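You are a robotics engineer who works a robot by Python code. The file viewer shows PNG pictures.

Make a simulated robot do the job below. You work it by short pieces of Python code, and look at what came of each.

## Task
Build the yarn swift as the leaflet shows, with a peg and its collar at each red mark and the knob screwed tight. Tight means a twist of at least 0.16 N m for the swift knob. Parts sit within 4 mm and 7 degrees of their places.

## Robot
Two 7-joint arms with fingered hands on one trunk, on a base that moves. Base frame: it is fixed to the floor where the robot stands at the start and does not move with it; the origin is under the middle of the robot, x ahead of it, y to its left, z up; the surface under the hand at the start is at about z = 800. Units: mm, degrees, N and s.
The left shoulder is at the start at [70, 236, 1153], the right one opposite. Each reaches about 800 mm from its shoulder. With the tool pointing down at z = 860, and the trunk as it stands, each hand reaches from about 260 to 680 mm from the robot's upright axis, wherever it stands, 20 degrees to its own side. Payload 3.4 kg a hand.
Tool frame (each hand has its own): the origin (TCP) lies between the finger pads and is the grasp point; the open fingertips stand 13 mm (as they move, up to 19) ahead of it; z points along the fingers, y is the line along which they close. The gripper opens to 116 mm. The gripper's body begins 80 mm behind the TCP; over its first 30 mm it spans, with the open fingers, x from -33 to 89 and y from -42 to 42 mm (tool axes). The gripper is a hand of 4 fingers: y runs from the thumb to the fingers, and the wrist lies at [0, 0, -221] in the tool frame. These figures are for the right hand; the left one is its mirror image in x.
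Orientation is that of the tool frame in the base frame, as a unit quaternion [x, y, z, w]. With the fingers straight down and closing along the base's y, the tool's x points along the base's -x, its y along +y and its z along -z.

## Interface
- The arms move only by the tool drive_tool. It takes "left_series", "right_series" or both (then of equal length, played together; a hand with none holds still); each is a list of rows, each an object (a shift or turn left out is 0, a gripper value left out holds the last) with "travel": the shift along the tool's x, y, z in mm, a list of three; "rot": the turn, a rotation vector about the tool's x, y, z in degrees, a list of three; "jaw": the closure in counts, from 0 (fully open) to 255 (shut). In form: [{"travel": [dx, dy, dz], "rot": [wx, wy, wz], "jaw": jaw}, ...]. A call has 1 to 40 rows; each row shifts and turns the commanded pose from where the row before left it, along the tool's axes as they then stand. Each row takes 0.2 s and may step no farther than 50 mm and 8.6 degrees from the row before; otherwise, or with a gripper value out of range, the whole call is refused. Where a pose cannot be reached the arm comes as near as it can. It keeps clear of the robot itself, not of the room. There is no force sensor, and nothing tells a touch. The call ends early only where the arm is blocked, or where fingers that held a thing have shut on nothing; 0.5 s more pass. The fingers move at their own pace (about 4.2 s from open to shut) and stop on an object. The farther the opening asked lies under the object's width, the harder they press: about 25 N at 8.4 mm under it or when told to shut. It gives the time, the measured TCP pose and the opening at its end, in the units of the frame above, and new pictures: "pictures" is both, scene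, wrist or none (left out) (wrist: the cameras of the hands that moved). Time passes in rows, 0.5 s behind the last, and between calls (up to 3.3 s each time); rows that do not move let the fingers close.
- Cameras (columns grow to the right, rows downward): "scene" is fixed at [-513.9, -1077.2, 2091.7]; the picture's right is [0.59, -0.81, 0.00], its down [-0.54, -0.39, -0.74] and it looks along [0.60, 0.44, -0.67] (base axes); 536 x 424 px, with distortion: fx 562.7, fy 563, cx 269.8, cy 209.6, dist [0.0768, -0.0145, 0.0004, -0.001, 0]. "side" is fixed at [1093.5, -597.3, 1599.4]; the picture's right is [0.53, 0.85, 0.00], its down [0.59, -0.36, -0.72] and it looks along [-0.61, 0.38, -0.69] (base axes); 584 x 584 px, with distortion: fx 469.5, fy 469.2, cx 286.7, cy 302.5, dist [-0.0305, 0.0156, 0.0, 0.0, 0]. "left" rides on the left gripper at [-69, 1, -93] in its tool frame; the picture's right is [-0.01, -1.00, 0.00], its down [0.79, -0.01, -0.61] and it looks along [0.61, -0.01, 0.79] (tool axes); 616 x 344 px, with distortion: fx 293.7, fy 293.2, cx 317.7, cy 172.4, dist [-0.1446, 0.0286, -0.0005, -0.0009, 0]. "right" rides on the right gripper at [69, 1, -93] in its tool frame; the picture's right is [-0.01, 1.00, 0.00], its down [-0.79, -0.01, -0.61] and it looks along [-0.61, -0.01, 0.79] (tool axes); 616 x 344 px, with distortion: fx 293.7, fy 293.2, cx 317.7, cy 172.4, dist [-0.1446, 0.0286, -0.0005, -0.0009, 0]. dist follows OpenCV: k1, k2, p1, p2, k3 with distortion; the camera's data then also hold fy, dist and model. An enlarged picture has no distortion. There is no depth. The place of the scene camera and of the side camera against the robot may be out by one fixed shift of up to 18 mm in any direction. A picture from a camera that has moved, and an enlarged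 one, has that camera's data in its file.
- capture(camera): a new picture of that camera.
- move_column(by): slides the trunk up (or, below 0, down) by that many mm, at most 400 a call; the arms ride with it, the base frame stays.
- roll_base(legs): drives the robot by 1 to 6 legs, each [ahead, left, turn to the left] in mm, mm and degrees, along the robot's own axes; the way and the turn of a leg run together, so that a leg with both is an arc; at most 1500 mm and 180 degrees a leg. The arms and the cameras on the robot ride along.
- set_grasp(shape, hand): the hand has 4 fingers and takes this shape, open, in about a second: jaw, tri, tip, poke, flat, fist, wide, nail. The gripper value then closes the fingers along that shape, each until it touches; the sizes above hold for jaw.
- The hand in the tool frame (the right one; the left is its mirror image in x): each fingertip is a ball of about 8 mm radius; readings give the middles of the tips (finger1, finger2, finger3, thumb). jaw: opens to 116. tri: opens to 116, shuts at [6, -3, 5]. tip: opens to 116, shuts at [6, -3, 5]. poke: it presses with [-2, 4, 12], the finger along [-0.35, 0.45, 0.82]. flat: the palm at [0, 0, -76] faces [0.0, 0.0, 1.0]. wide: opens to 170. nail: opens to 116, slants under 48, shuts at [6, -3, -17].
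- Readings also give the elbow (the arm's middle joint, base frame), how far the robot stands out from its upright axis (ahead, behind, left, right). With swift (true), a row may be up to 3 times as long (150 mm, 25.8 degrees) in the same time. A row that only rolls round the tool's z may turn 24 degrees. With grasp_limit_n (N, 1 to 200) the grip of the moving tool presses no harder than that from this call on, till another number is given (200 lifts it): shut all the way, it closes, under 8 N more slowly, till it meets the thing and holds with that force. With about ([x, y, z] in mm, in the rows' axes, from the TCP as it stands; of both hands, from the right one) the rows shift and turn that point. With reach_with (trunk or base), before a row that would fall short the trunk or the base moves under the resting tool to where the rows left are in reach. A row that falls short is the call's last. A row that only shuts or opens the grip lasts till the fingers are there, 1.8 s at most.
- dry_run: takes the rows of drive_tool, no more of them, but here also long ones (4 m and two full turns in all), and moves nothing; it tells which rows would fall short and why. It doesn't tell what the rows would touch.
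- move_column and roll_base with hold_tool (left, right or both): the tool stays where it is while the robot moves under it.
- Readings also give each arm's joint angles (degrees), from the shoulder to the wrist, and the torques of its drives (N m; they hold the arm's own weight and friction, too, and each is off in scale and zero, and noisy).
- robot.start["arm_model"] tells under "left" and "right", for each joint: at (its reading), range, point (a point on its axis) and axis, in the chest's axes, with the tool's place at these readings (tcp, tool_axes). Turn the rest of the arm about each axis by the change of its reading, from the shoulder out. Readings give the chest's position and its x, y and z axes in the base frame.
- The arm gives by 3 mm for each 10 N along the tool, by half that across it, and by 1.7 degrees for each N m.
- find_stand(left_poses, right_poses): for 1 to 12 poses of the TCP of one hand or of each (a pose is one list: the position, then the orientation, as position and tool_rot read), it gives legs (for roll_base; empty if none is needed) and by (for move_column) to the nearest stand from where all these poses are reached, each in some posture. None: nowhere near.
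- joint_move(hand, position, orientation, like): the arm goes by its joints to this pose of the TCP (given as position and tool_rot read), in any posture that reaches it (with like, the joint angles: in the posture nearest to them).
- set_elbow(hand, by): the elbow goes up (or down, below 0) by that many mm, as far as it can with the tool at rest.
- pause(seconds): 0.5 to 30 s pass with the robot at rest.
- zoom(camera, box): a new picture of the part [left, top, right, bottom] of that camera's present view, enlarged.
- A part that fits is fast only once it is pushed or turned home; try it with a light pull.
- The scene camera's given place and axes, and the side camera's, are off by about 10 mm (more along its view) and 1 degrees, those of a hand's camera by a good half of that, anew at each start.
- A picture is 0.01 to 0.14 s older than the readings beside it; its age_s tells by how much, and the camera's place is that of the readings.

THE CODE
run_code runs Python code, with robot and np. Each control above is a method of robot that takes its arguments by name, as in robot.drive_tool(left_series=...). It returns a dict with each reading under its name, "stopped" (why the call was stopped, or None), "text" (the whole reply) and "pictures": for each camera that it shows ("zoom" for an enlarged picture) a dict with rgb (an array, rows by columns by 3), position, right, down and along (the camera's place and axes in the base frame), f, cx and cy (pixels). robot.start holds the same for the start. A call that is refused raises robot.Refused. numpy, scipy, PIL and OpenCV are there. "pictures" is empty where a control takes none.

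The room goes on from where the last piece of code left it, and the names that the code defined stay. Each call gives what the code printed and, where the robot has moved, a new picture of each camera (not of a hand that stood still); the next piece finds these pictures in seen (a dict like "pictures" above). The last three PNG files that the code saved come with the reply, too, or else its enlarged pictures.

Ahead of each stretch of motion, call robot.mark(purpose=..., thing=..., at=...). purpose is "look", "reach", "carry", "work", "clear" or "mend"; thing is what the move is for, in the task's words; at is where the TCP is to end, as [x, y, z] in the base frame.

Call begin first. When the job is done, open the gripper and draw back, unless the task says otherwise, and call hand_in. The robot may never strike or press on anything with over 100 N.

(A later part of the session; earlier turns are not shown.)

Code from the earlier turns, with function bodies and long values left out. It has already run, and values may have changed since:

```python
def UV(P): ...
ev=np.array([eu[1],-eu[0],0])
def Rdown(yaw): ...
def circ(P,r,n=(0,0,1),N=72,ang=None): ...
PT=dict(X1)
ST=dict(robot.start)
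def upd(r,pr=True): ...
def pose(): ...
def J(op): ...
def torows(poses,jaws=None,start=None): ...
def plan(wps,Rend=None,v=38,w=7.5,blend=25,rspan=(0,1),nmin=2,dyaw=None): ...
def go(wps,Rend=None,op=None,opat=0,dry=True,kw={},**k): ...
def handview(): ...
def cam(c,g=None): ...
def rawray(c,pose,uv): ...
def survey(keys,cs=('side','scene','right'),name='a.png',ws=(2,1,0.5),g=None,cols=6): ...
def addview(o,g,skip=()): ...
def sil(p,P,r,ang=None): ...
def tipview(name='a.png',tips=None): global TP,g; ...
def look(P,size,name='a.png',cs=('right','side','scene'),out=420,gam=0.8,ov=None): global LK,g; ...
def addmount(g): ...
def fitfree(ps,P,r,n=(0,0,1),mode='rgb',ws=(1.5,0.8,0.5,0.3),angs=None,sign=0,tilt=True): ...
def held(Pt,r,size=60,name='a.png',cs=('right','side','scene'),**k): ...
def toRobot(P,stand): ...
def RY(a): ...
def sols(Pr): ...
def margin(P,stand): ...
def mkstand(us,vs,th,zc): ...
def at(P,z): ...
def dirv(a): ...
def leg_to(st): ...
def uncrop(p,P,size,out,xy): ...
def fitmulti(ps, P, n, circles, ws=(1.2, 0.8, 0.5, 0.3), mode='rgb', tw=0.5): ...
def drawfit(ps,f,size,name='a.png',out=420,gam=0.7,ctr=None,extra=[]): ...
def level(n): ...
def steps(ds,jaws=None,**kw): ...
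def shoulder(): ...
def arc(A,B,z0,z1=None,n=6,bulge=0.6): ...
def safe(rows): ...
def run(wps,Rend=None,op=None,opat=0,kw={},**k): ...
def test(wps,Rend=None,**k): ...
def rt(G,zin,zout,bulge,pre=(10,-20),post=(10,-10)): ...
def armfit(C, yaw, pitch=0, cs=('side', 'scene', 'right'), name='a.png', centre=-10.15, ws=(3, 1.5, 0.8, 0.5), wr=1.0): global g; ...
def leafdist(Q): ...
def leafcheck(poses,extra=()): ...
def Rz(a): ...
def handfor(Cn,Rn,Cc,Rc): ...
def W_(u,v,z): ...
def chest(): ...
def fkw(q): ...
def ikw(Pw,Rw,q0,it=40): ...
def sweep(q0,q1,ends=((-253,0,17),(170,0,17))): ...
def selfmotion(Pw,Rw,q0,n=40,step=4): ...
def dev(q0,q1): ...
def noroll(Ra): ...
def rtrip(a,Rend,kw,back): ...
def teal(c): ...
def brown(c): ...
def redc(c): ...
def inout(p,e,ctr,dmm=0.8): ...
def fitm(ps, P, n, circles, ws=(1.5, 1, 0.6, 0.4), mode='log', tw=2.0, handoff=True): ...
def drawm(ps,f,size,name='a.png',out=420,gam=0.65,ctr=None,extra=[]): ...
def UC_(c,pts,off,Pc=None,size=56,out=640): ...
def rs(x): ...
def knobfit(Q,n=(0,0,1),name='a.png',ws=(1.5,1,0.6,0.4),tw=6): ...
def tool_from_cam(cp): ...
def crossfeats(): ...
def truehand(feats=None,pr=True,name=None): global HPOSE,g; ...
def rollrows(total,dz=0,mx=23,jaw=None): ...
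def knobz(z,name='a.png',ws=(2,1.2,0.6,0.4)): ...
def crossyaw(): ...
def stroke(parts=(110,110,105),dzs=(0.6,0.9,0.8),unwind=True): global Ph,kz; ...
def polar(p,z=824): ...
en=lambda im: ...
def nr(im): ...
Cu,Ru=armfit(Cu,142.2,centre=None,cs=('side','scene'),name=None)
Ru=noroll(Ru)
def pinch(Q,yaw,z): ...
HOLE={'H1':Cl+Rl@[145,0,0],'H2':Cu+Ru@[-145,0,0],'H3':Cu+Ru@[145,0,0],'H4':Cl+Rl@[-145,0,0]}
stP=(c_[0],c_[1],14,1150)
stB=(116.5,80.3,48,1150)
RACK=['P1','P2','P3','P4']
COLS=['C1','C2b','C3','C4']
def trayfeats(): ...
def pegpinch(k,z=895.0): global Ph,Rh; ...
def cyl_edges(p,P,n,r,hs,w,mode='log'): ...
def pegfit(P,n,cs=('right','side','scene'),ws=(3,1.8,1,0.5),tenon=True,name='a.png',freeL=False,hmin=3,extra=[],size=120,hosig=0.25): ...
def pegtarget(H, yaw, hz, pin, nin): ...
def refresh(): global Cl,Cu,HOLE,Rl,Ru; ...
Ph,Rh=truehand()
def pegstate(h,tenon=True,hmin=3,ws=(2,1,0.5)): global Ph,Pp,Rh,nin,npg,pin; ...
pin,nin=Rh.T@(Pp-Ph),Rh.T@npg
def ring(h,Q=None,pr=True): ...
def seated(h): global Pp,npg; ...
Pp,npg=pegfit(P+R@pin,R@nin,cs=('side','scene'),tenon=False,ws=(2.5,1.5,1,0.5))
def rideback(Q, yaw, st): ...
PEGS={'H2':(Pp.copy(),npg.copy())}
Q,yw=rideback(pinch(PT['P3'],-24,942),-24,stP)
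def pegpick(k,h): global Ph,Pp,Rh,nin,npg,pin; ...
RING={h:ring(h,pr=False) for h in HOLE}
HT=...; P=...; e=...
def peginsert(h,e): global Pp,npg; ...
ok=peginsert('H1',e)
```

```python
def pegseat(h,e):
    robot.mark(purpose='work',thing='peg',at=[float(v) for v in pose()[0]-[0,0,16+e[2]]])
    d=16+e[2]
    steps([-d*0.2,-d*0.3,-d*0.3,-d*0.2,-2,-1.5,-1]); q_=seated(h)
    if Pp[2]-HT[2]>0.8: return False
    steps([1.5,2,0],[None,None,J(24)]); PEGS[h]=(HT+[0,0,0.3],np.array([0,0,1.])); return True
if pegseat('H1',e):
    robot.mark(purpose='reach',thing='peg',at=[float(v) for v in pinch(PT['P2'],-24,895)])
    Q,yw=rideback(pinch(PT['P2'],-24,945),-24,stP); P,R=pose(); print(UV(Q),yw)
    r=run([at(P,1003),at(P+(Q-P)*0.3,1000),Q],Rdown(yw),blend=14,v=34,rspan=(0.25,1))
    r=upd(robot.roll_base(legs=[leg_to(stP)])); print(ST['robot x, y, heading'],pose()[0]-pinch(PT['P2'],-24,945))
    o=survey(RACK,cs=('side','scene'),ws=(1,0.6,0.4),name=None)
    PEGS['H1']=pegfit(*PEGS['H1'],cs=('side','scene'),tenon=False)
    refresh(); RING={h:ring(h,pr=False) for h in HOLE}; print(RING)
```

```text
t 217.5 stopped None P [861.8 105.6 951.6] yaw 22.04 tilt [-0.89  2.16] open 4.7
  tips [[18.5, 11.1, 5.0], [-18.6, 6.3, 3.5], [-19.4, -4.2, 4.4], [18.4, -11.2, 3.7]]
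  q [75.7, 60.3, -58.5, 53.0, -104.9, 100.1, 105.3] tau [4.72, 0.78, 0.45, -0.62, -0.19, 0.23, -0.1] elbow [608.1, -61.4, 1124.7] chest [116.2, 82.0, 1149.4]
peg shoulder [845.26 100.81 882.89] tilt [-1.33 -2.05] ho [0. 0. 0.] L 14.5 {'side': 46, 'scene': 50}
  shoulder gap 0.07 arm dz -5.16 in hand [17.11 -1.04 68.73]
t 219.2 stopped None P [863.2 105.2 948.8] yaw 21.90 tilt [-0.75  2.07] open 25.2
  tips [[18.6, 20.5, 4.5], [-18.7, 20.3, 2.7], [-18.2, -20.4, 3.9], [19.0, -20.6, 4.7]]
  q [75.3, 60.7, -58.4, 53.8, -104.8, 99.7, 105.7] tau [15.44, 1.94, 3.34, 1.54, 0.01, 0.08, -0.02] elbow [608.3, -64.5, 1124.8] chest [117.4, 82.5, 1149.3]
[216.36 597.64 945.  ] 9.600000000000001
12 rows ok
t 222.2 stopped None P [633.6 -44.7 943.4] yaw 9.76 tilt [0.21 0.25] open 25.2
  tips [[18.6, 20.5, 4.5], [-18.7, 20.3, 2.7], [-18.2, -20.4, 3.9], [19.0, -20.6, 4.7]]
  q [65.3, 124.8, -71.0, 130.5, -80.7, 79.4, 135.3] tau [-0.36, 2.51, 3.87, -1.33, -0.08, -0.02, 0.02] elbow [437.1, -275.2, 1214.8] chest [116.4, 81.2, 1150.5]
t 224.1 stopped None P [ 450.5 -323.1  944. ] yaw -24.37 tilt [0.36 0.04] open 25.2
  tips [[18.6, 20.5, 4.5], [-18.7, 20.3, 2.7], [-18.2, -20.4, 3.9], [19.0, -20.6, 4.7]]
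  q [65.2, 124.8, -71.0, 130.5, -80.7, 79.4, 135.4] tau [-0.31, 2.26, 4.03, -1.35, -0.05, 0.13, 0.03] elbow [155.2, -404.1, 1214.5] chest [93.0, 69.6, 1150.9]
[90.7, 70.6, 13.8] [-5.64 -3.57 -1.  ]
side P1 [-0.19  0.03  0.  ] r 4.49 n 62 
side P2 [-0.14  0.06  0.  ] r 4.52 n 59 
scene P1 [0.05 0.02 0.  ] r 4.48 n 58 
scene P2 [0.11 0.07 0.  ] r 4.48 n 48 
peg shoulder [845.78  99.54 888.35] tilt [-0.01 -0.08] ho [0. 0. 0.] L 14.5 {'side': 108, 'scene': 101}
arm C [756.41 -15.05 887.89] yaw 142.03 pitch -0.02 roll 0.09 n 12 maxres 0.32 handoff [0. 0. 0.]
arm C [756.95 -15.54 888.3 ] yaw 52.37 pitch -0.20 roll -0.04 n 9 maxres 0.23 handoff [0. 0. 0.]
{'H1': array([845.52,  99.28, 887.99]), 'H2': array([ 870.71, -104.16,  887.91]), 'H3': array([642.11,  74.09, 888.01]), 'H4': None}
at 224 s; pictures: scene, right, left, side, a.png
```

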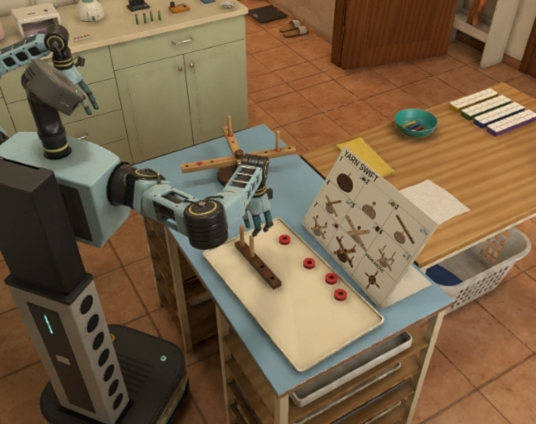

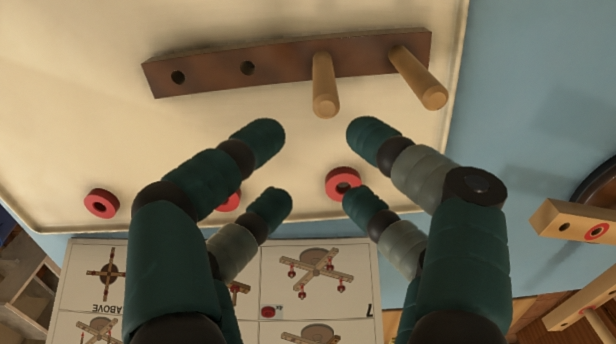

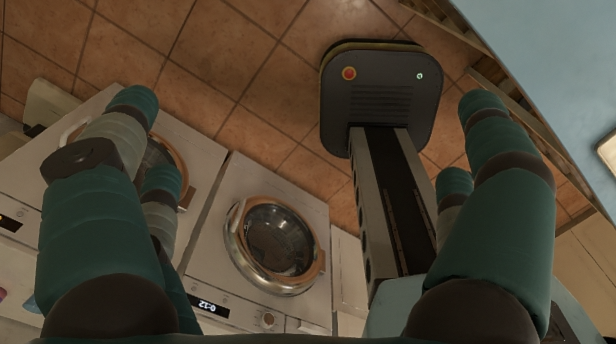

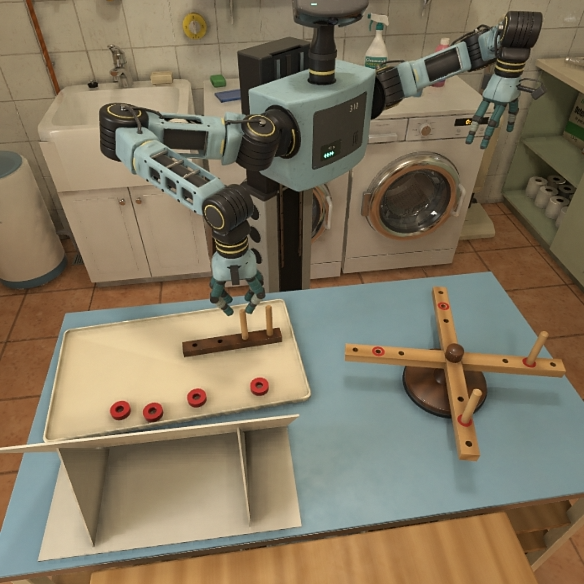

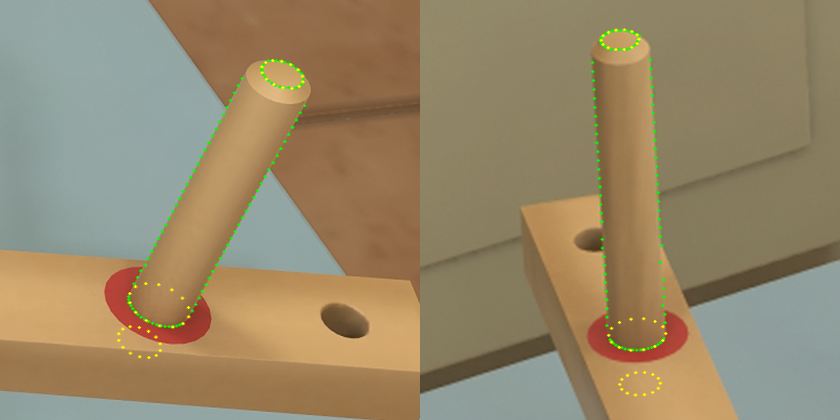

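```python
Cl=np.array([756.83,-15.19,887.91]);Rl=Rz(52.24)
HOLE={'H1':Cl+Rl@[145,0,0],'H2':Cu+Ru@[-145,0,0],'H3':Cu+Ru@[145,0,0],'H4':Cl+Rl@[-145,0,0]}
if pegpick('P2','H3'):
    HT=RING['H3']; P,R=pose()
    Pt,Rt=pegtarget(HT,45,21,pin,nin)
    r=run([at(P+25*ev,1008),at(0.5*(P+Pt)+25*ev,1008),at(Pt,1003),Pt],Rt,v=34,blend=25,rspan=(0.15,0.92))
    e=pegstate('H3',ws=(3,2,1,0.5)); ring('H3')
```

```text
true hand [ 450.6  -323.66  943.37] -reading [ 0.1  -0.56 -0.63] tilt [0.41 0.08] n 3 cost 0.5
t 225.8 stopped None P [ 456.4 -319.8  893.4] yaw -24.35 tilt [-0.02 -0.11] open 25.2
  tips [[18.6, 20.5, 4.5], [-18.7, 20.3, 2.7], [-18.2, -20.4, 3.9], [19.0, -20.6, 4.7]]
  q [61.2, 120.9, -77.2, 129.5, -86.6, 71.3, 137.8] tau [0.33, 2.81, 3.64, -1.27, -0.12, -0.01, -0.04] elbow [179.8, -406.8, 1214.0] chest [93.5, 70.2, 1149.7]
true hand [ 455.93 -320.24  894.68] -reading [-0.47 -0.44  1.28] tilt [ 0.12 -0.04] n 4 cost 4.1
peg top in tool [ 19.07   0.59 -12.47]
t 228.0 stopped None P [ 456.5 -319.8  893.3] yaw -24.35 tilt [-0.02 -0.11] open 7.1
  tips [[19.0, 11.8, 3.6], [-19.2, 4.4, 4.1], [-19.1, -5.1, 3.9], [19.1, -10.6, 3.1]]
  q [61.2, 120.9, -77.2, 129.5, -86.6, 71.2, 137.8] tau [1.17, 3.57, 3.79, -1.01, -0.05, 0.07, -0.02] elbow [179.8, -406.8, 1214.0] chest [93.5, 70.2, 1149.7]
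true hand [ 456.4  -320.32  894.14] -reading [-0.1  -0.52  0.84] tilt [ 0.04 -0.07] n 3 cost 0.6
peg top in tool [ 19.54   0.46 -12.99]
t 229.9 stopped None P [ 456.9 -320.9  924. ] yaw -24.35 tilt [-0.02 -0.11] open 7.1
  tips [[19.0, 11.8, 3.6], [-19.2, 4.4, 4.1], [-19.1, -5.1, 3.9], [19.1, -10.6, 3.1]]
  q [62.5, 122.8, -72.5, 129.9, -82.7, 75.9, 136.7] tau [1.38, 3.53, 4.11, -1.53, 0.03, 0.16, -0.08] elbow [167.0, -402.9, 1218.4] chest [93.4, 70.2, 1149.7]
true hand [ 456.29 -320.94  923.72] -reading [-0.61 -0.04 -0.28] tilt [0.01 0.  ] n 3 cost 1.7
peg shoulder [ 438.16 -313.15  853.46] tilt [0.25 0.95] ho [ 0.18 -0.07  0.84] L 14.5 {'right': 93, 'side': 91, 'scene': 111}
[19.73 -0.4  70.26] [ 0.    0.02 -1.  ]
19 rows ok
t 235.0 stopped None P [656.4  90.  981. ] yaw 44.77 tilt [-0.67  0.72] open 7.0
  tips [[19.0, 11.8, 3.6], [-19.2, 4.4, 4.1], [-19.1, -5.1, 3.9], [19.1, -10.6, 3.1]]
  q [89.7, 24.2, -79.0, 72.7, -92.7, 99.8, 107.2] tau [20.35, 0.05, 4.28, 0.23, -0.01, 0.09, -0.06] elbow [491.1, -165.7, 1154.0] chest [93.5, 72.3, 1146.4]
peg shoulder [642.39  76.93 911.09] tilt [-0.   -0.02] ho [-0.1   0.14  0.03] L 14.5 {'right': 91, 'side': 100, 'scene': 36}
  tip-hole [0.28 2.85 7.08] in hand [19.52 -0.62 69.91]
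 ring H3 side [-0.09  0.05  0.  ] 63
 ring H3 scene [ 2.26 -4.75  0.  ] 8
at 235 s; pictures: scene, right, side, a.png
```

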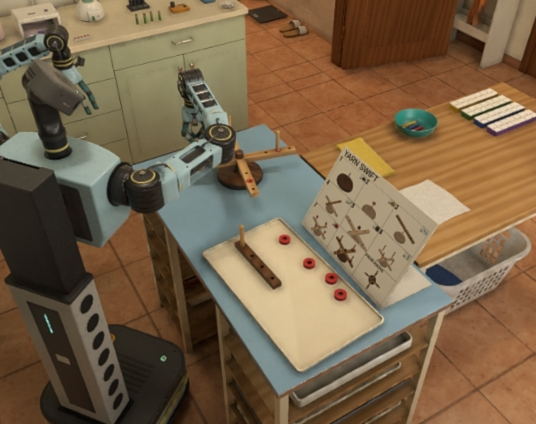

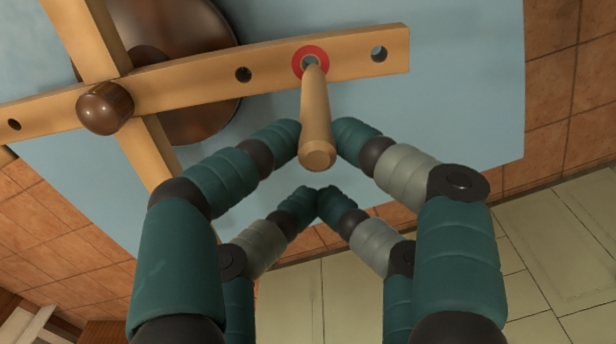

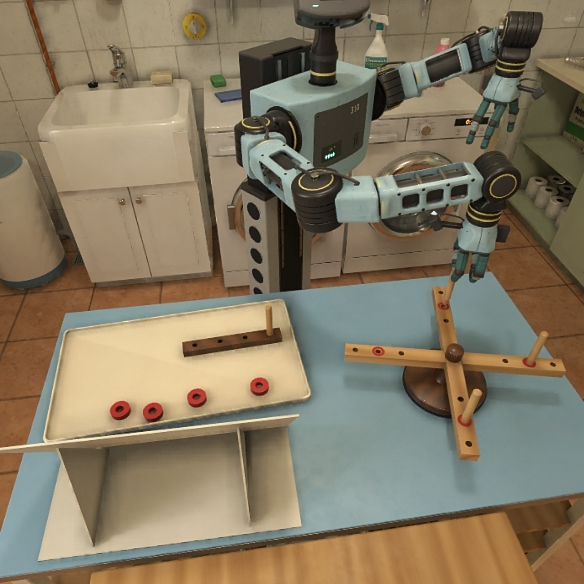

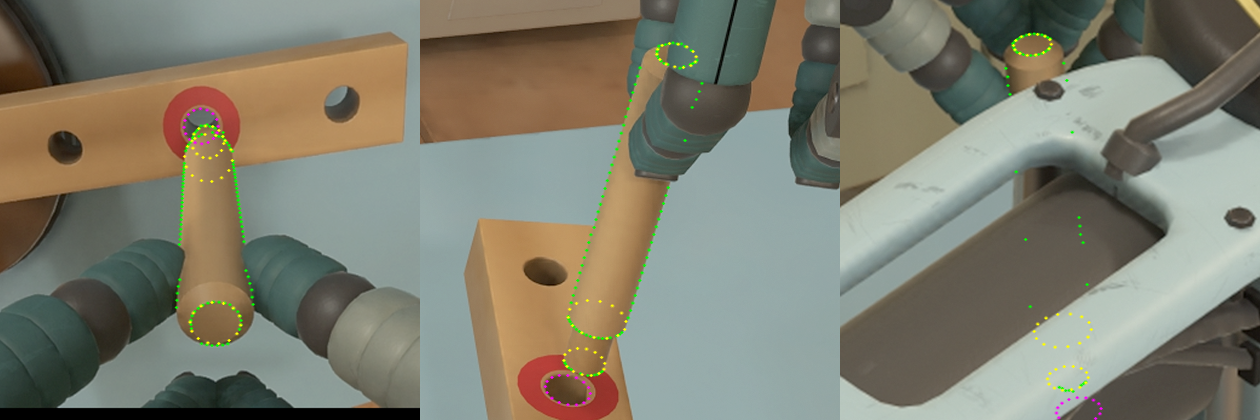

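```python
print(pose())
print(e, HT, pin, nin)
```

```text
(array([656.4,  90. , 981. ]), array([[-0.71, -0.7 , -0.01],
       [-0.7 ,  0.71,  0.01],
       [-0.  ,  0.02, -1.  ]]))
[0.28 2.85 7.08] [642.11  74.09 888.01] [19.52 -0.62 69.91] [-0.    0.02 -1.  ]
at 235 s; pictures: none, as the robot has not moved
```

```python
e=pegstate('H3')
robot.mark(purpose='carry',thing='peg',at=[float(v) for v in pose()[0]-[e[0],e[1],16+e[2]]])
ok=peginsert('H3',e); print(ok)
if not ok: e=pegstate('H3',tenon=False)
```

```text
peg shoulder [642.56  76.92 910.98] tilt [-0.04  0.04] ho [-0.21  0.14  0.01] L 14.5 {'right': 91, 'side': 101, 'scene': 37}
  tip-hole [0.47 2.82 6.97] in hand [19.41 -0.75 70.01]
t 235.8 stopped None P [658.6  85.8 974.6] yaw 44.77 tilt [-0.67  0.72] open 7.0
  tips [[19.0, 11.8, 3.6], [-19.2, 4.4, 4.1], [-19.1, -5.1, 3.9], [19.1, -10.6, 3.1]]
  q [89.1, 25.0, -79.2, 73.6, -93.0, 99.3, 107.2] tau [19.31, -0.36, 4.4, 0.1, -0.05, 0.0, -0.02] elbow [486.0, -171.1, 1148.7] chest [93.6, 72.3, 1146.4]
peg shoulder [642.56  72.79 905.62] tilt [ 0.   -0.04] ho [-0.06  0.19  0.1 ] L 14.5 {'right': 92, 'side': 95, 'scene': 42}
  tip-hole [ 0.44 -1.29  1.61] in hand [19.57 -0.64 69.95]
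t 237.5 stopped None P [654.9  86.5 967.2] yaw 44.77 tilt [-0.67  0.72] open 7.0
  tips [[19.0, 11.8, 3.6], [-19.2, 4.4, 4.1], [-19.1, -5.1, 3.9], [19.1, -10.6, 3.1]]
  q [88.4, 25.2, -79.5, 74.0, -93.4, 98.5, 107.3] tau [19.73, 0.2, 4.31, 0.3, -0.02, 0.11, 0.0] elbow [489.7, -167.5, 1145.7] chest [93.5, 72.3, 1146.4]
peg shoulder [642.2   73.18 897.96] tilt [-0.02 -0.1 ] ho [-0.38 -0.04  0.32] L 14.5 {'right': 79, 'side': 83, 'scene': 32}
  tip-hole [ 0.1  -0.88 -6.05] in hand [19.4  -0.64 69.93]
t 239.1 stopped None P [654.9  86.7 954. ] yaw 44.77 tilt [-0.71  0.82] open 7.1
  tips [[19.0, 11.8, 3.6], [-19.2, 4.4, 4.1], [-19.1, -5.1, 3.9], [19.1, -10.6, 3.1]]
  q [87.2, 25.3, -80.1, 74.2, -94.1, 97.2, 107.4] tau [18.02, -0.4, 3.71, -0.36, -0.17, -0.06, -0.06] elbow [490.6, -171.9, 1141.7] chest [93.3, 72.3, 1146.5]
peg shoulder [640.16  75.62 883.67] tilt [ 1.09 -1.17] ho [0. 0. 0.] L 14.5 {'side': 71, 'scene': 23}
True
at 239 s; pictures: scene, right, side, a.png
```

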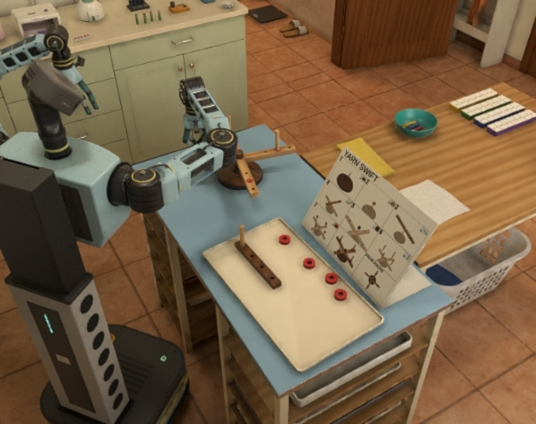

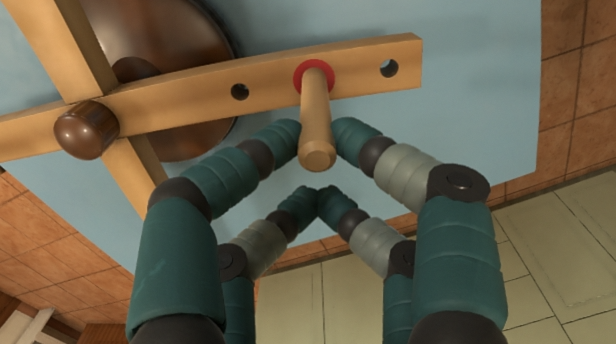

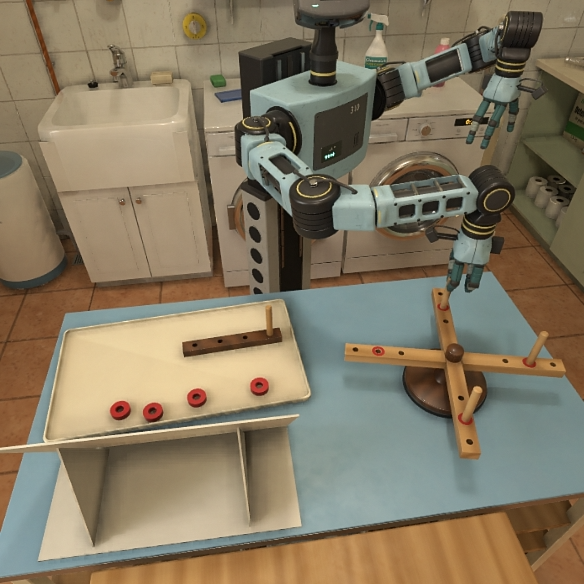

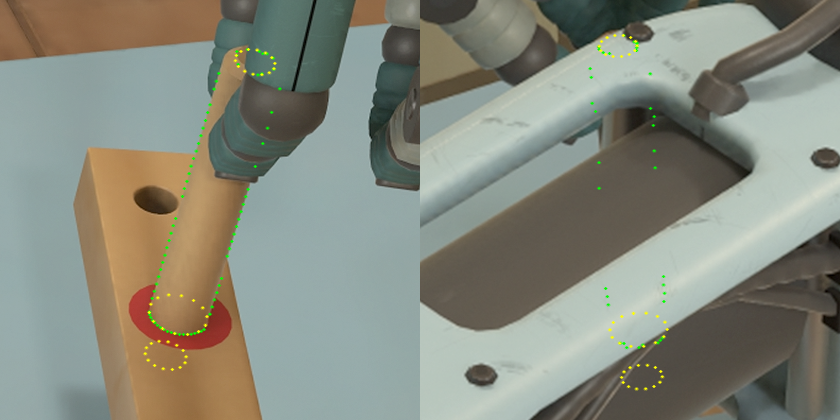

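```python
Ph,Rh=truehand(); Pp,npg=pegfit(at(HT,888),[0,0,1],cs=('right','side'),tenon=False,ws=(2,1,0.5)); print(Pp-HT, Rh.T@(Pp-Ph))
P,R=pose()
for yw in (0,10,20):
    Q=pinch(PT['P1'],yw,945)
    print(yw,Q); test([at(P,1006),at(P*0.65+Q*0.35,1006),at(Q,975),Q],Rdown(yw))
for yw in (10,20,30):
    Q=pinch(HOLE['H4'],yw,958); print(yw,Q); test([at(P,1006),at(Q,1006),Q],Rdown(yw))
print(PT['P1'],HOLE['H4'],RACK,COLS)
```

```text
true hand [656.36  87.31 957.13] -reading [1.46 0.61 3.13] tilt [-0.67  0.76] n 3 cost 18.1
peg shoulder [642.75  72.02 887.37] tilt [ 0.23 -0.03] ho [-0.97  2.16  0.08] L 14.5 {'right': 88, 'side': 75}
[ 0.64 -2.07 -0.64] [20.5  -2.54 69.7 ]
0 [ 477.08 -259.2   945.  ]
15 every row is in reach
10 [ 476.79 -255.9   945.  ]
15 every row is in reach
20 [ 475.94 -252.7   945.  ]
14 every row is in reach
10 [ 686.75 -126.53  958.  ]
10 every row is in reach
20 [ 685.89 -123.33  958.  ]
10 every row is in reach
30 [ 684.49 -120.32  958.  ]
10 every row is in reach
[ 458.08 -259.2   907.1 ] [ 668.04 -129.82  887.91] ['P1'] ['C1', 'C2b', 'C3', 'C4']
at 239 s; pictures: scene, side, a.png
```

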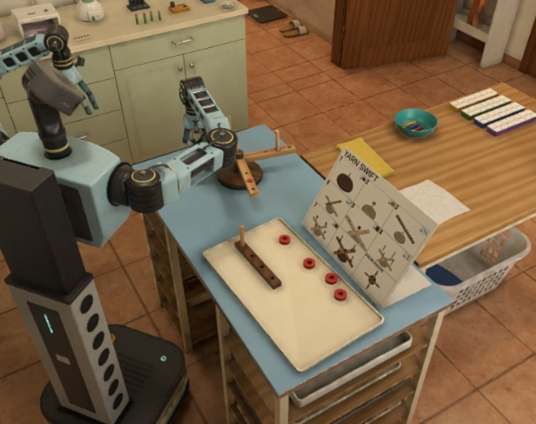

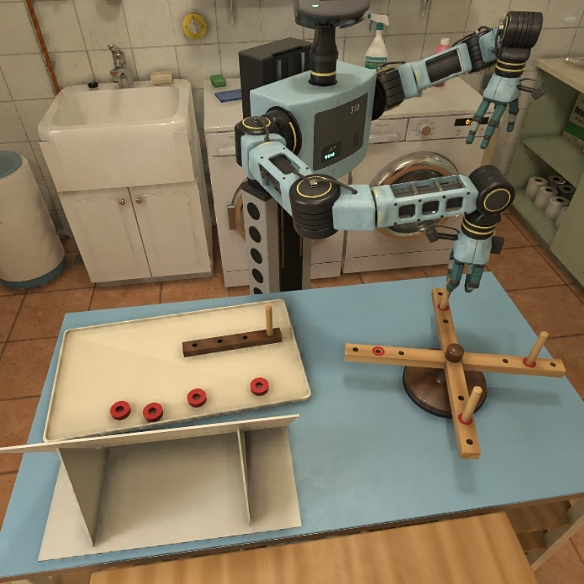

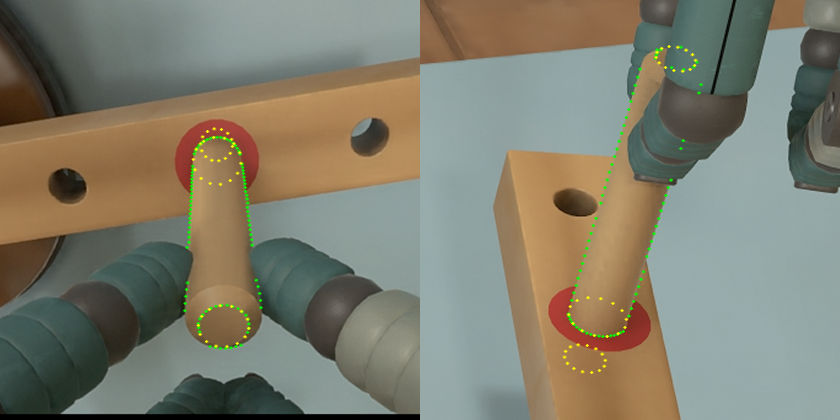

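```python
P,R=pose()
robot.mark(purpose='clear',thing='peg',at=[float(v) for v in at(P,1006)])
steps([1.5,2,0],[None,None,J(24)]); PEGS['H3']=(HT+[0,0,0.3],np.array([0,0,1.]))
P,R=pose(); yw=12
Q=pinch(PT['P1'],yw,945)
robot.mark(purpose='reach',thing='peg',at=[float(v) for v in pinch(PT['P1'],yw,895)])
run([at(P,1012),at(P*0.65+Q*0.35,1008),at(Q,975),Q],Rdown(yw),blend=18)
sv=survey(['P1','C1','C2b','C3','C4'])
```

```text
t 240.6 stopped None P [656.4  86.2 957.6] yaw 44.77 tilt [-0.67  0.72] open 23.6
  tips [[18.5, 20.2, 4.9], [-19.3, 19.7, 4.5], [-18.3, -20.0, 5.3], [19.2, -19.7, 5.0]]
  q [87.4, 25.2, -80.0, 74.0, -94.0, 97.4, 107.2] tau [19.81, 0.06, 4.36, 0.01, -0.04, 0.03, -0.02] elbow [488.1, -170.7, 1140.8] chest [93.5, 72.3, 1146.4]
15 rows ok
t 245.1 stopped None P [ 478.8 -253.5  944.4] yaw 12.29 tilt [-0.24  0.09] open 24.4
  tips [[18.5, 20.2, 4.9], [-19.3, 19.9, 4.8], [-18.3, -20.0, 5.3], [19.1, -19.9, 4.1]]
  q [77.7, 109.4, -75.5, 132.6, -84.9, 89.4, 115.2] tau [2.66, 1.07, 3.84, -1.26, -0.11, -0.02, 0.0] elbow [217.1, -417.8, 1166.2] chest [93.8, 68.8, 1148.1]
side P1 [-1.37 -0.28  0.  ] r 5.25 n 36 BAD
side C1 [-0.05  0.01  0.  ] r 18.98 n 72 
side C2b [-0.01  0.05  0.  ] r 18.98 n 72 
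side C3 [-0.08  0.04  0.  ] r 18.99 n 72 
side C4 [-0.07  0.02  0.  ] r 18.99 n 72 
scene P1 [-0.72 -0.05  0.  ] r 6.09 n 24 BAD
scene C1 [-0.04 -0.01  0.  ] r 18.96 n 71 
scene C2b [-0.    0.05  0.  ] r 18.96 n 71 
scene C3 [-0.07  0.04  0.  ] r 18.98 n 72 
scene C4 [-0.04  0.04  0.  ] r 18.97 n 72 
right P1 [ 0.3  -0.16  0.  ] r 5.11 n 40 BAD
right C1 [-0.41 -0.12  0.  ] r 18.94 n 40 
right C2b [-0.21  0.09  0.  ] r 18.94 n 71
at 245 s; pictures: scene, right, side, a.png
```

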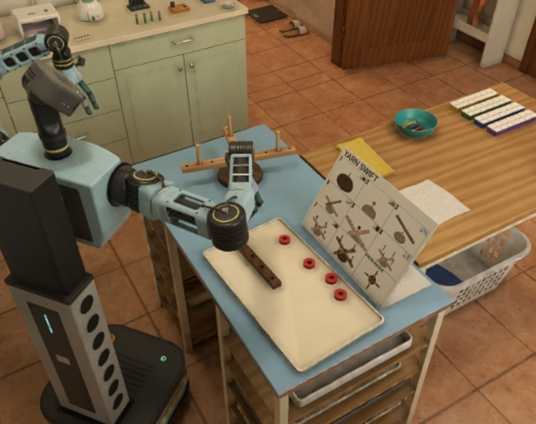

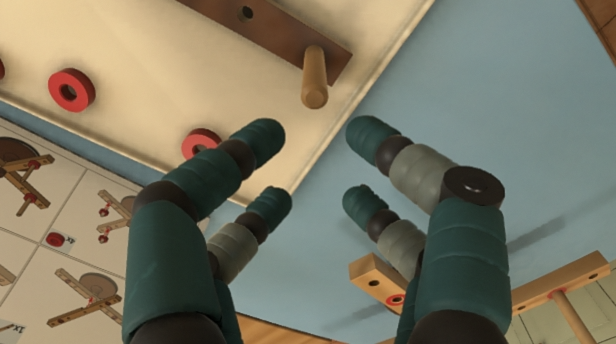

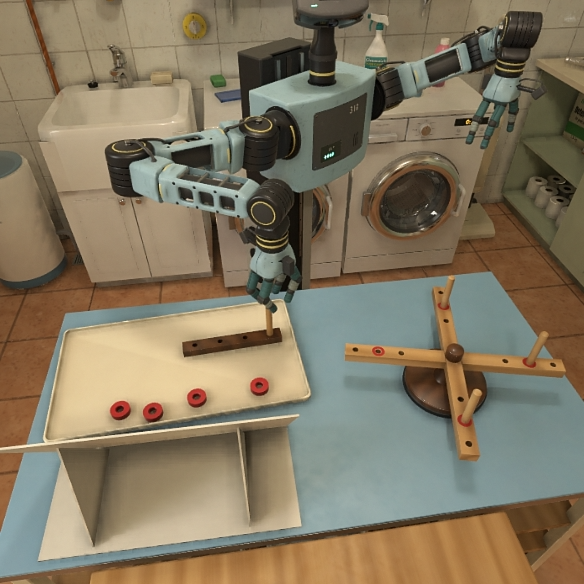

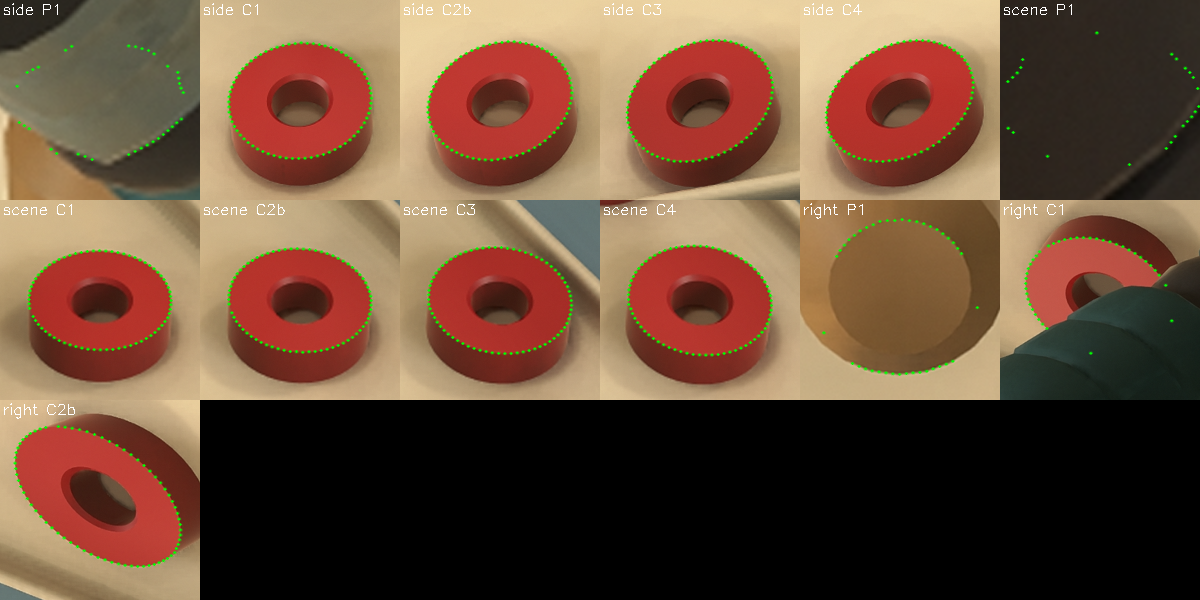

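```python
crossyaw()
for h in HOLE: print(h,ring(h),HOLE[h])
Ph,Rh=truehand(trayfeats(),name='b.png')
for h in ('H1','H2','H3'):
    pegfit(HOLE[h],[0,0,1],cs=('side','scene'),tenon=False,name='a.png' if h=='H3' else None)
```

```text
ring shifts [ 0.19 -0.4 ] [-0.46  0.27]
 ring H1 side [ 0.18 -0.41  0.  ] 59
 ring H1 scene [ 0.32 -0.26  0.  ] 59
H1 [845.82  99.04 887.98] [845.62  99.44 887.91]
 ring H2 side [ 0.13 -0.04  0.  ] 58
 ring H2 scene [0.14 0.03 0.  ] 58
H2 [ 870.83 -104.28  887.93] [ 870.71 -104.27  887.93]
 ring H3 side [ 0.11 -0.04  0.  ] 59
 ring H3 scene [0.37 0.04 0.  ] 59
H3 [642.3   74.01 888.01] [642.1   74.16 887.85]
 ring H4 side [-0.46  0.26  0.  ] 72
H4 None [ 668.04 -129.82  887.91]
true hand [ 478.14 -254.69  945.22] -reading [-0.66 -1.19  0.82] tilt [-0.17  0.05] n 2 cost 1.0
peg shoulder [846.07  99.31 888.34] tilt [-0.01 -0.09] ho [0. 0. 0.] L 14.5 {'side': 108, 'scene': 97}
peg shoulder [ 870.94 -103.96  888.27] tilt [-0.04 -0.  ] ho [0. 0. 0.] L 14.5 {'side': 96, 'scene': 96}
peg shoulder [642.06  73.76 888.42] tilt [-0.01 -0.15] ho [0. 0. 0.] L 14.5 {'side': 104, 'scene': 103}
at 245 s; pictures: b.png, a.png
```

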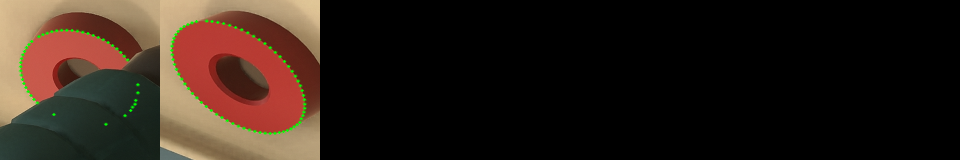

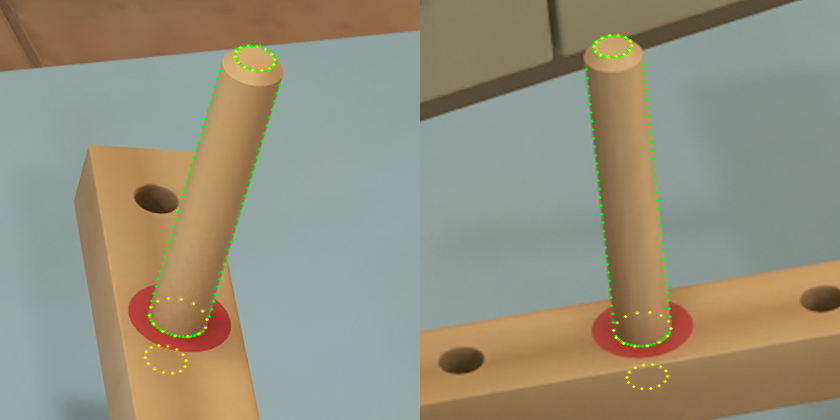

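```python
Pq,nq=pegfit(PT['P1']-[0,0,84],[0,0,1],cs=('right','side'),tenon=False,name='b.png'); print(Pq+84*nq-PT['P1'])
if np.linalg.norm((Pq+84*nq-PT['P1'])[:2])<1.2:
    ok=pegpick('P1','H4'); print(ok)
```

```text
peg shoulder [ 457.03 -258.79  822.21] tilt [-0.03  0.1 ] ho [ 1.32 -0.27  0.22] L 14.5 {'right': 107, 'side': 88}
[-1.11  0.56 -0.89]
at 245 s; pictures: b.png
```

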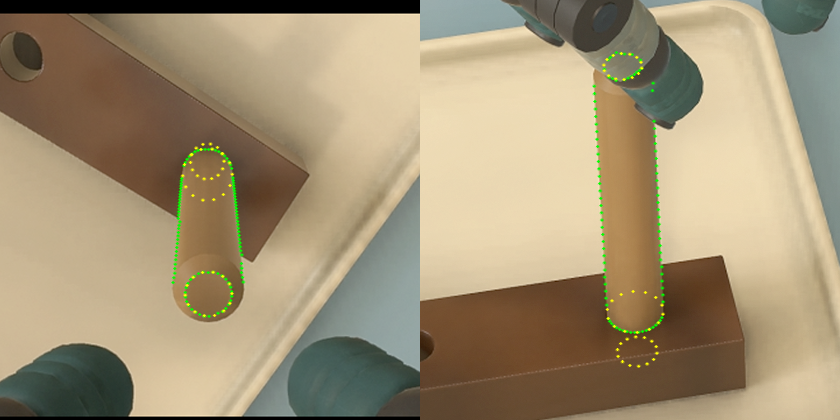

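```python
ok=pegpick('P1','H4'); print(ok)
```

```text
true hand [ 478.17 -254.78  945.11] -reading [-0.63 -1.28  0.71] tilt [-0.17  0.04] n 2 cost 0.9
t 247.2 stopped None P [ 475.8 -253.6  894.1] yaw 12.29 tilt [ 0.35 -0.08] open 24.4
  tips [[18.5, 20.2, 4.9], [-19.3, 19.9, 4.8], [-18.3, -20.0, 5.3], [19.1, -19.9, 4.1]]
  q [75.5, 109.3, -85.0, 133.4, -92.8, 80.1, 115.9] tau [2.37, 1.76, 3.86, -0.18, -0.1, -0.02, 0.02] elbow [220.0, -416.9, 1166.5] chest [93.2, 70.2, 1148.7]
true hand [ 475.93 -255.1   893.1 ] -reading [ 0.13 -1.5  -1.  ] tilt [ 0.32 -0.07] n 2 cost 0.6
peg top in tool [ 18.24  -0.25 -14.09]
t 249.0 stopped None P [ 476.2 -253.7  894.1] yaw 12.29 tilt [ 0.35 -0.08] open 7.8
  tips [[19.7, 11.9, 3.8], [-18.7, 5.2, 2.4], [-17.8, -5.4, 3.0], [19.4, -10.8, 3.2]]
  q [75.4, 109.3, -84.9, 133.3, -92.8, 80.1, 115.9] tau [3.32, 1.73, 3.78, -0.32, -0.06, 0.1, -0.03] elbow [220.0, -416.9, 1166.5] chest [93.2, 70.2, 1148.7]
true hand [ 475.9  -254.8   893.15] -reading [-0.3  -1.1  -0.95] tilt [ 0.31 -0.07] n 1 cost 0.5
peg top in tool [ 18.27  -0.55 -14.04]
t 250.9 stopped None P [ 475.4 -254.5  923.4] yaw 12.29 tilt [ 0.35 -0.08] open 7.8
  tips [[19.7, 11.9, 3.8], [-18.7, 5.2, 2.4], [-17.8, -5.4, 3.0], [19.4, -10.8, 3.2]]
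  q [77.4, 110.2, -80.2, 133.9, -88.6, 85.2, 115.5] tau [3.76, 1.1, 4.01, -0.73, 0.01, 0.16, -0.04] elbow [212.5, -419.0, 1168.8] chest [93.1, 70.2, 1148.7]
true hand [ 475.43 -254.58  922.86] -reading [ 0.03 -0.08 -0.54] tilt [ 0.39 -0.04] n 2 cost 0.1
peg shoulder [ 457.6  -259.6   853.88] tilt [0.02 1.71] ho [ 0.19  0.06 -0.73] L 14.5 {'right': 85, 'side': 78, 'scene': 33}
[18.95 -0.97 68.86] [-0.01  0.03 -1.  ]
True
at 251 s; pictures: scene, right, side, a.png
```

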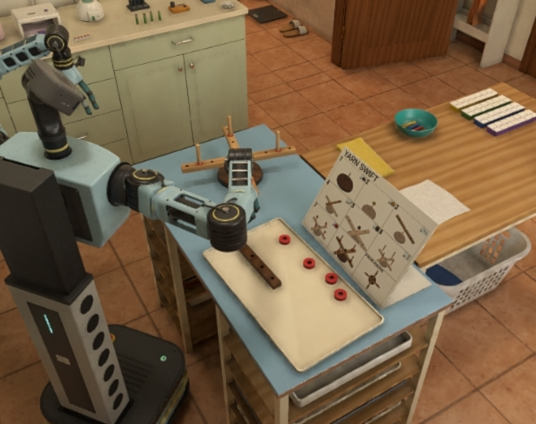

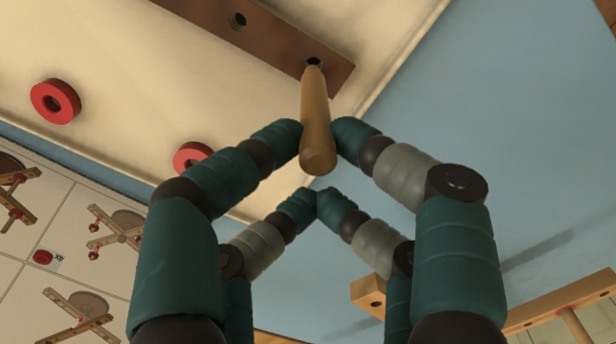

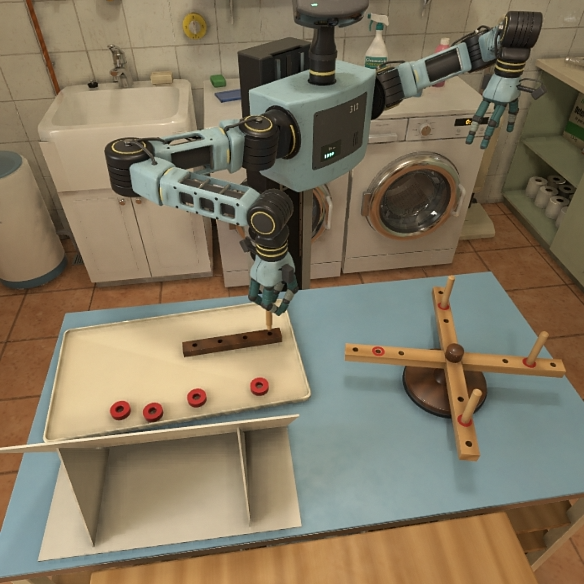

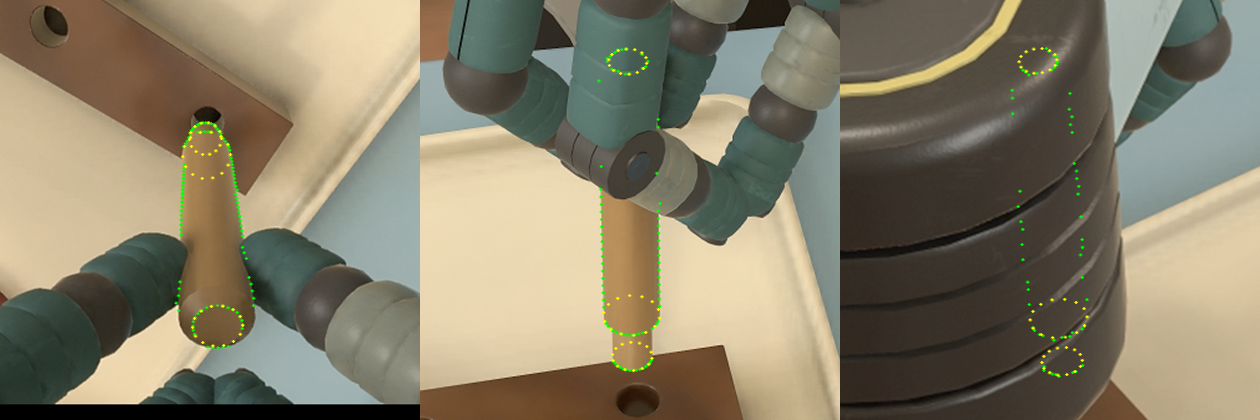

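```python
HT=HOLE['H4']+[-0.3,0.2,0.1]; RING['H4']=HT.copy()
pin=pin+[0,0,0.7]
Pt,Rt=pegtarget(HT,22,21,pin,nin); P,R=pose(); print(Pt)
run([at(P*0.9+Pt*0.1,975),at(P*0.5+Pt*0.5,1004),at(Pt,1004),Pt],Rt,blend=22)
e=pegstate('H4')
```

```text
[ 684.79 -123.72  978.81]
10 rows ok
t 253.4 stopped None P [ 686.1 -125.   978.9] yaw 22.01 tilt [-0.19  1.6 ] open 7.8
  tips [[19.7, 11.9, 3.8], [-18.7, 5.2, 2.4], [-17.8, -5.4, 3.0], [19.4, -10.8, 3.2]]
  q [84.8, 55.3, -73.4, 83.0, -93.4, 100.8, 108.9] tau [16.14, 0.59, 4.42, 0.17, -0.09, -0.02, -0.1] elbow [435.2, -303.1, 1143.8] chest [95.4, 72.0, 1149.6]
peg shoulder [ 668.96 -132.15  910.51] tilt [0.07 0.29] ho [-0.05  0.22 -0.65] L 14.5 {'right': 97, 'side': 111, 'scene': 27}
  tip-hole [ 1.2  -2.61  6.5 ] in hand [18.86 -1.67 68.32]
at 253 s; pictures: scene, right, side, a.png
```

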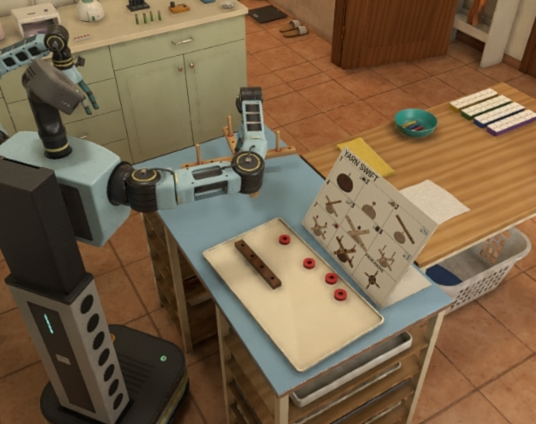

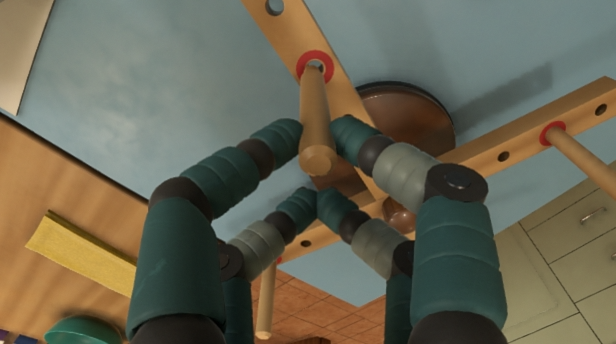

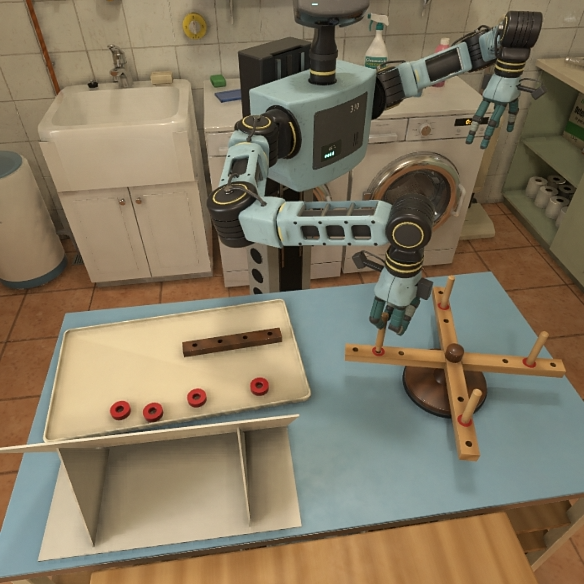

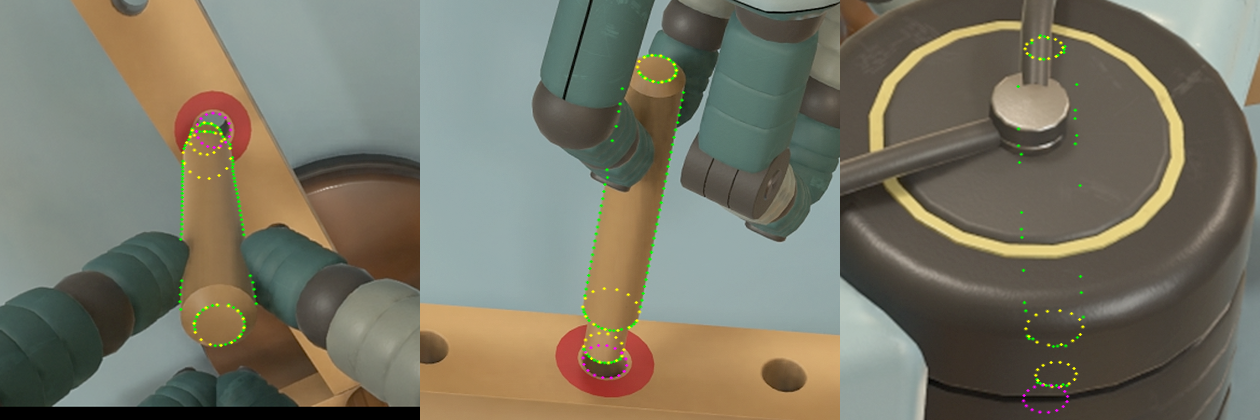

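```python
def pegstate(h,tenon=True,hmin=3,ws=(2,1,0.5)):
    global Ph,Rh,Pp,npg,pin,nin
    Ph,Rh=truehand(pr=False); Pp,npg=pegfit(Ph+Rh@pin,Rh@nin,cs=('right','side'),extra=[circ(HT,5.5,N=16)],tenon=tenon,hmin=hmin,ws=ws,hosig=1.0); pin,nin=Rh.T@(Pp-Ph),Rh.T@npg
    e=Pp-16*npg-HT; print('  tip-hole',e,'in hand',pin); return e
e=pegstate('H4')
steps([[-e[0]*0.5,-e[1]*0.5,-(e[2]-1.8)*0.5],[-e[0]*0.3,-e[1]*0.3,-(e[2]-1.8)*0.5]]); e=pegstate('H4')
ok=False
if np.linalg.norm(e[:2])<1.6:
    steps([[-e[0]*0.9,-e[1]*0.9,-(e[2]-1.2)*0.5],-(e[2]-1.2)*0.5,-1.5,-2.5,-3]); z0=pin[2]
    e=pegstate('H4',tenon=False)
    if np.linalg.norm(e[:2])<1.0 and e[2]<-3.5 and abs(pin[2]-z0)<1.5:
        robot.mark(purpose='work',thing='peg',at=[float(v) for v in pose()[0]-[0,0,16+e[2]]])
        d=16+e[2]; steps([-d*0.2,-d*0.3,-d*0.3,-d*0.2,-2,-1.5,-1]); e=pegstate('H4',tenon=False); ok=True
print(ok)
```

```text
peg shoulder [ 668.66 -131.81  910.04] tilt [0.02 0.3 ] ho [ 0.21 -0.13 -0.04] L 14.5 {'right': 93, 'side': 109}
  tip-hole [ 0.92 -2.27  6.03] in hand [19.01 -1.25 68.79]
t 254.2 stopped None P [ 684.8 -122.9  974.8] yaw 21.89 tilt [-0.08  1.62] open 7.8
  tips [[19.7, 11.9, 3.8], [-18.7, 5.2, 2.4], [-17.8, -5.4, 3.0], [19.4, -10.8, 3.2]]
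  q [84.3, 55.2, -73.6, 83.3, -93.6, 100.2, 109.2] tau [15.97, 0.7, 4.39, 0.42, -0.03, -0.03, 0.02] elbow [436.8, -306.7, 1138.7] chest [95.4, 72.0, 1149.6]
peg shoulder [ 668.88 -130.18  905.54] tilt [-0.1   0.34] ho [ 0.11 -0.07 -0.04] L 14.5 {'right': 96, 'side': 110}
  tip-hole [ 1.17 -0.65  1.53] in hand [18.94 -1.36 68.83]
t 255.7 stopped None P [ 684.8 -124.   967.3] yaw 21.89 tilt [-0.08  1.62] open 7.8
  tips [[19.7, 11.9, 3.8], [-18.7, 5.2, 2.4], [-17.8, -5.4, 3.0], [19.4, -10.8, 3.2]]
  q [83.5, 55.6, -73.7, 84.0, -93.8, 99.3, 109.5] tau [15.93, 0.75, 4.42, 0.27, -0.02, -0.02, -0.05] elbow [438.9, -302.8, 1136.6] chest [95.4, 71.9, 1149.6]
peg shoulder [ 667.45 -129.99  898.52] tilt [-0.08  0.33] ho [-0.01 -0.04 -0.  ] L 14.5 {'right': 81, 'side': 95}
  tip-hole [-0.27 -0.46 -5.49] in hand [19.   -1.46 68.74]
t 257.4 stopped None P [ 683.2 -121.3  953.4] yaw 21.89 tilt [-0.08  1.62] open 7.8
  tips [[19.7, 11.9, 3.8], [-18.7, 5.2, 2.4], [-17.8, -5.4, 3.0], [19.6, -11.9, 4.2]]
  q [81.9, 55.6, -74.2, 84.2, -94.4, 97.6, 109.5] tau [14.53, 0.11, 3.68, -0.14, -0.04, -0.07, -0.06] elbow [437.3, -303.5, 1132.8] chest [94.2, 71.1, 1149.3]
peg shoulder [ 667.41 -129.88  885.42] tilt [-0.03 -0.06] ho [ 0.31  0.05 -1.37] L 14.5 {'right': 92, 'side': 91}
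  tip-hole [ -0.32  -0.24 -18.59] in hand [18.96 -1.31 67.47]
True
at 257 s; pictures: scene, right, side, a.png
```

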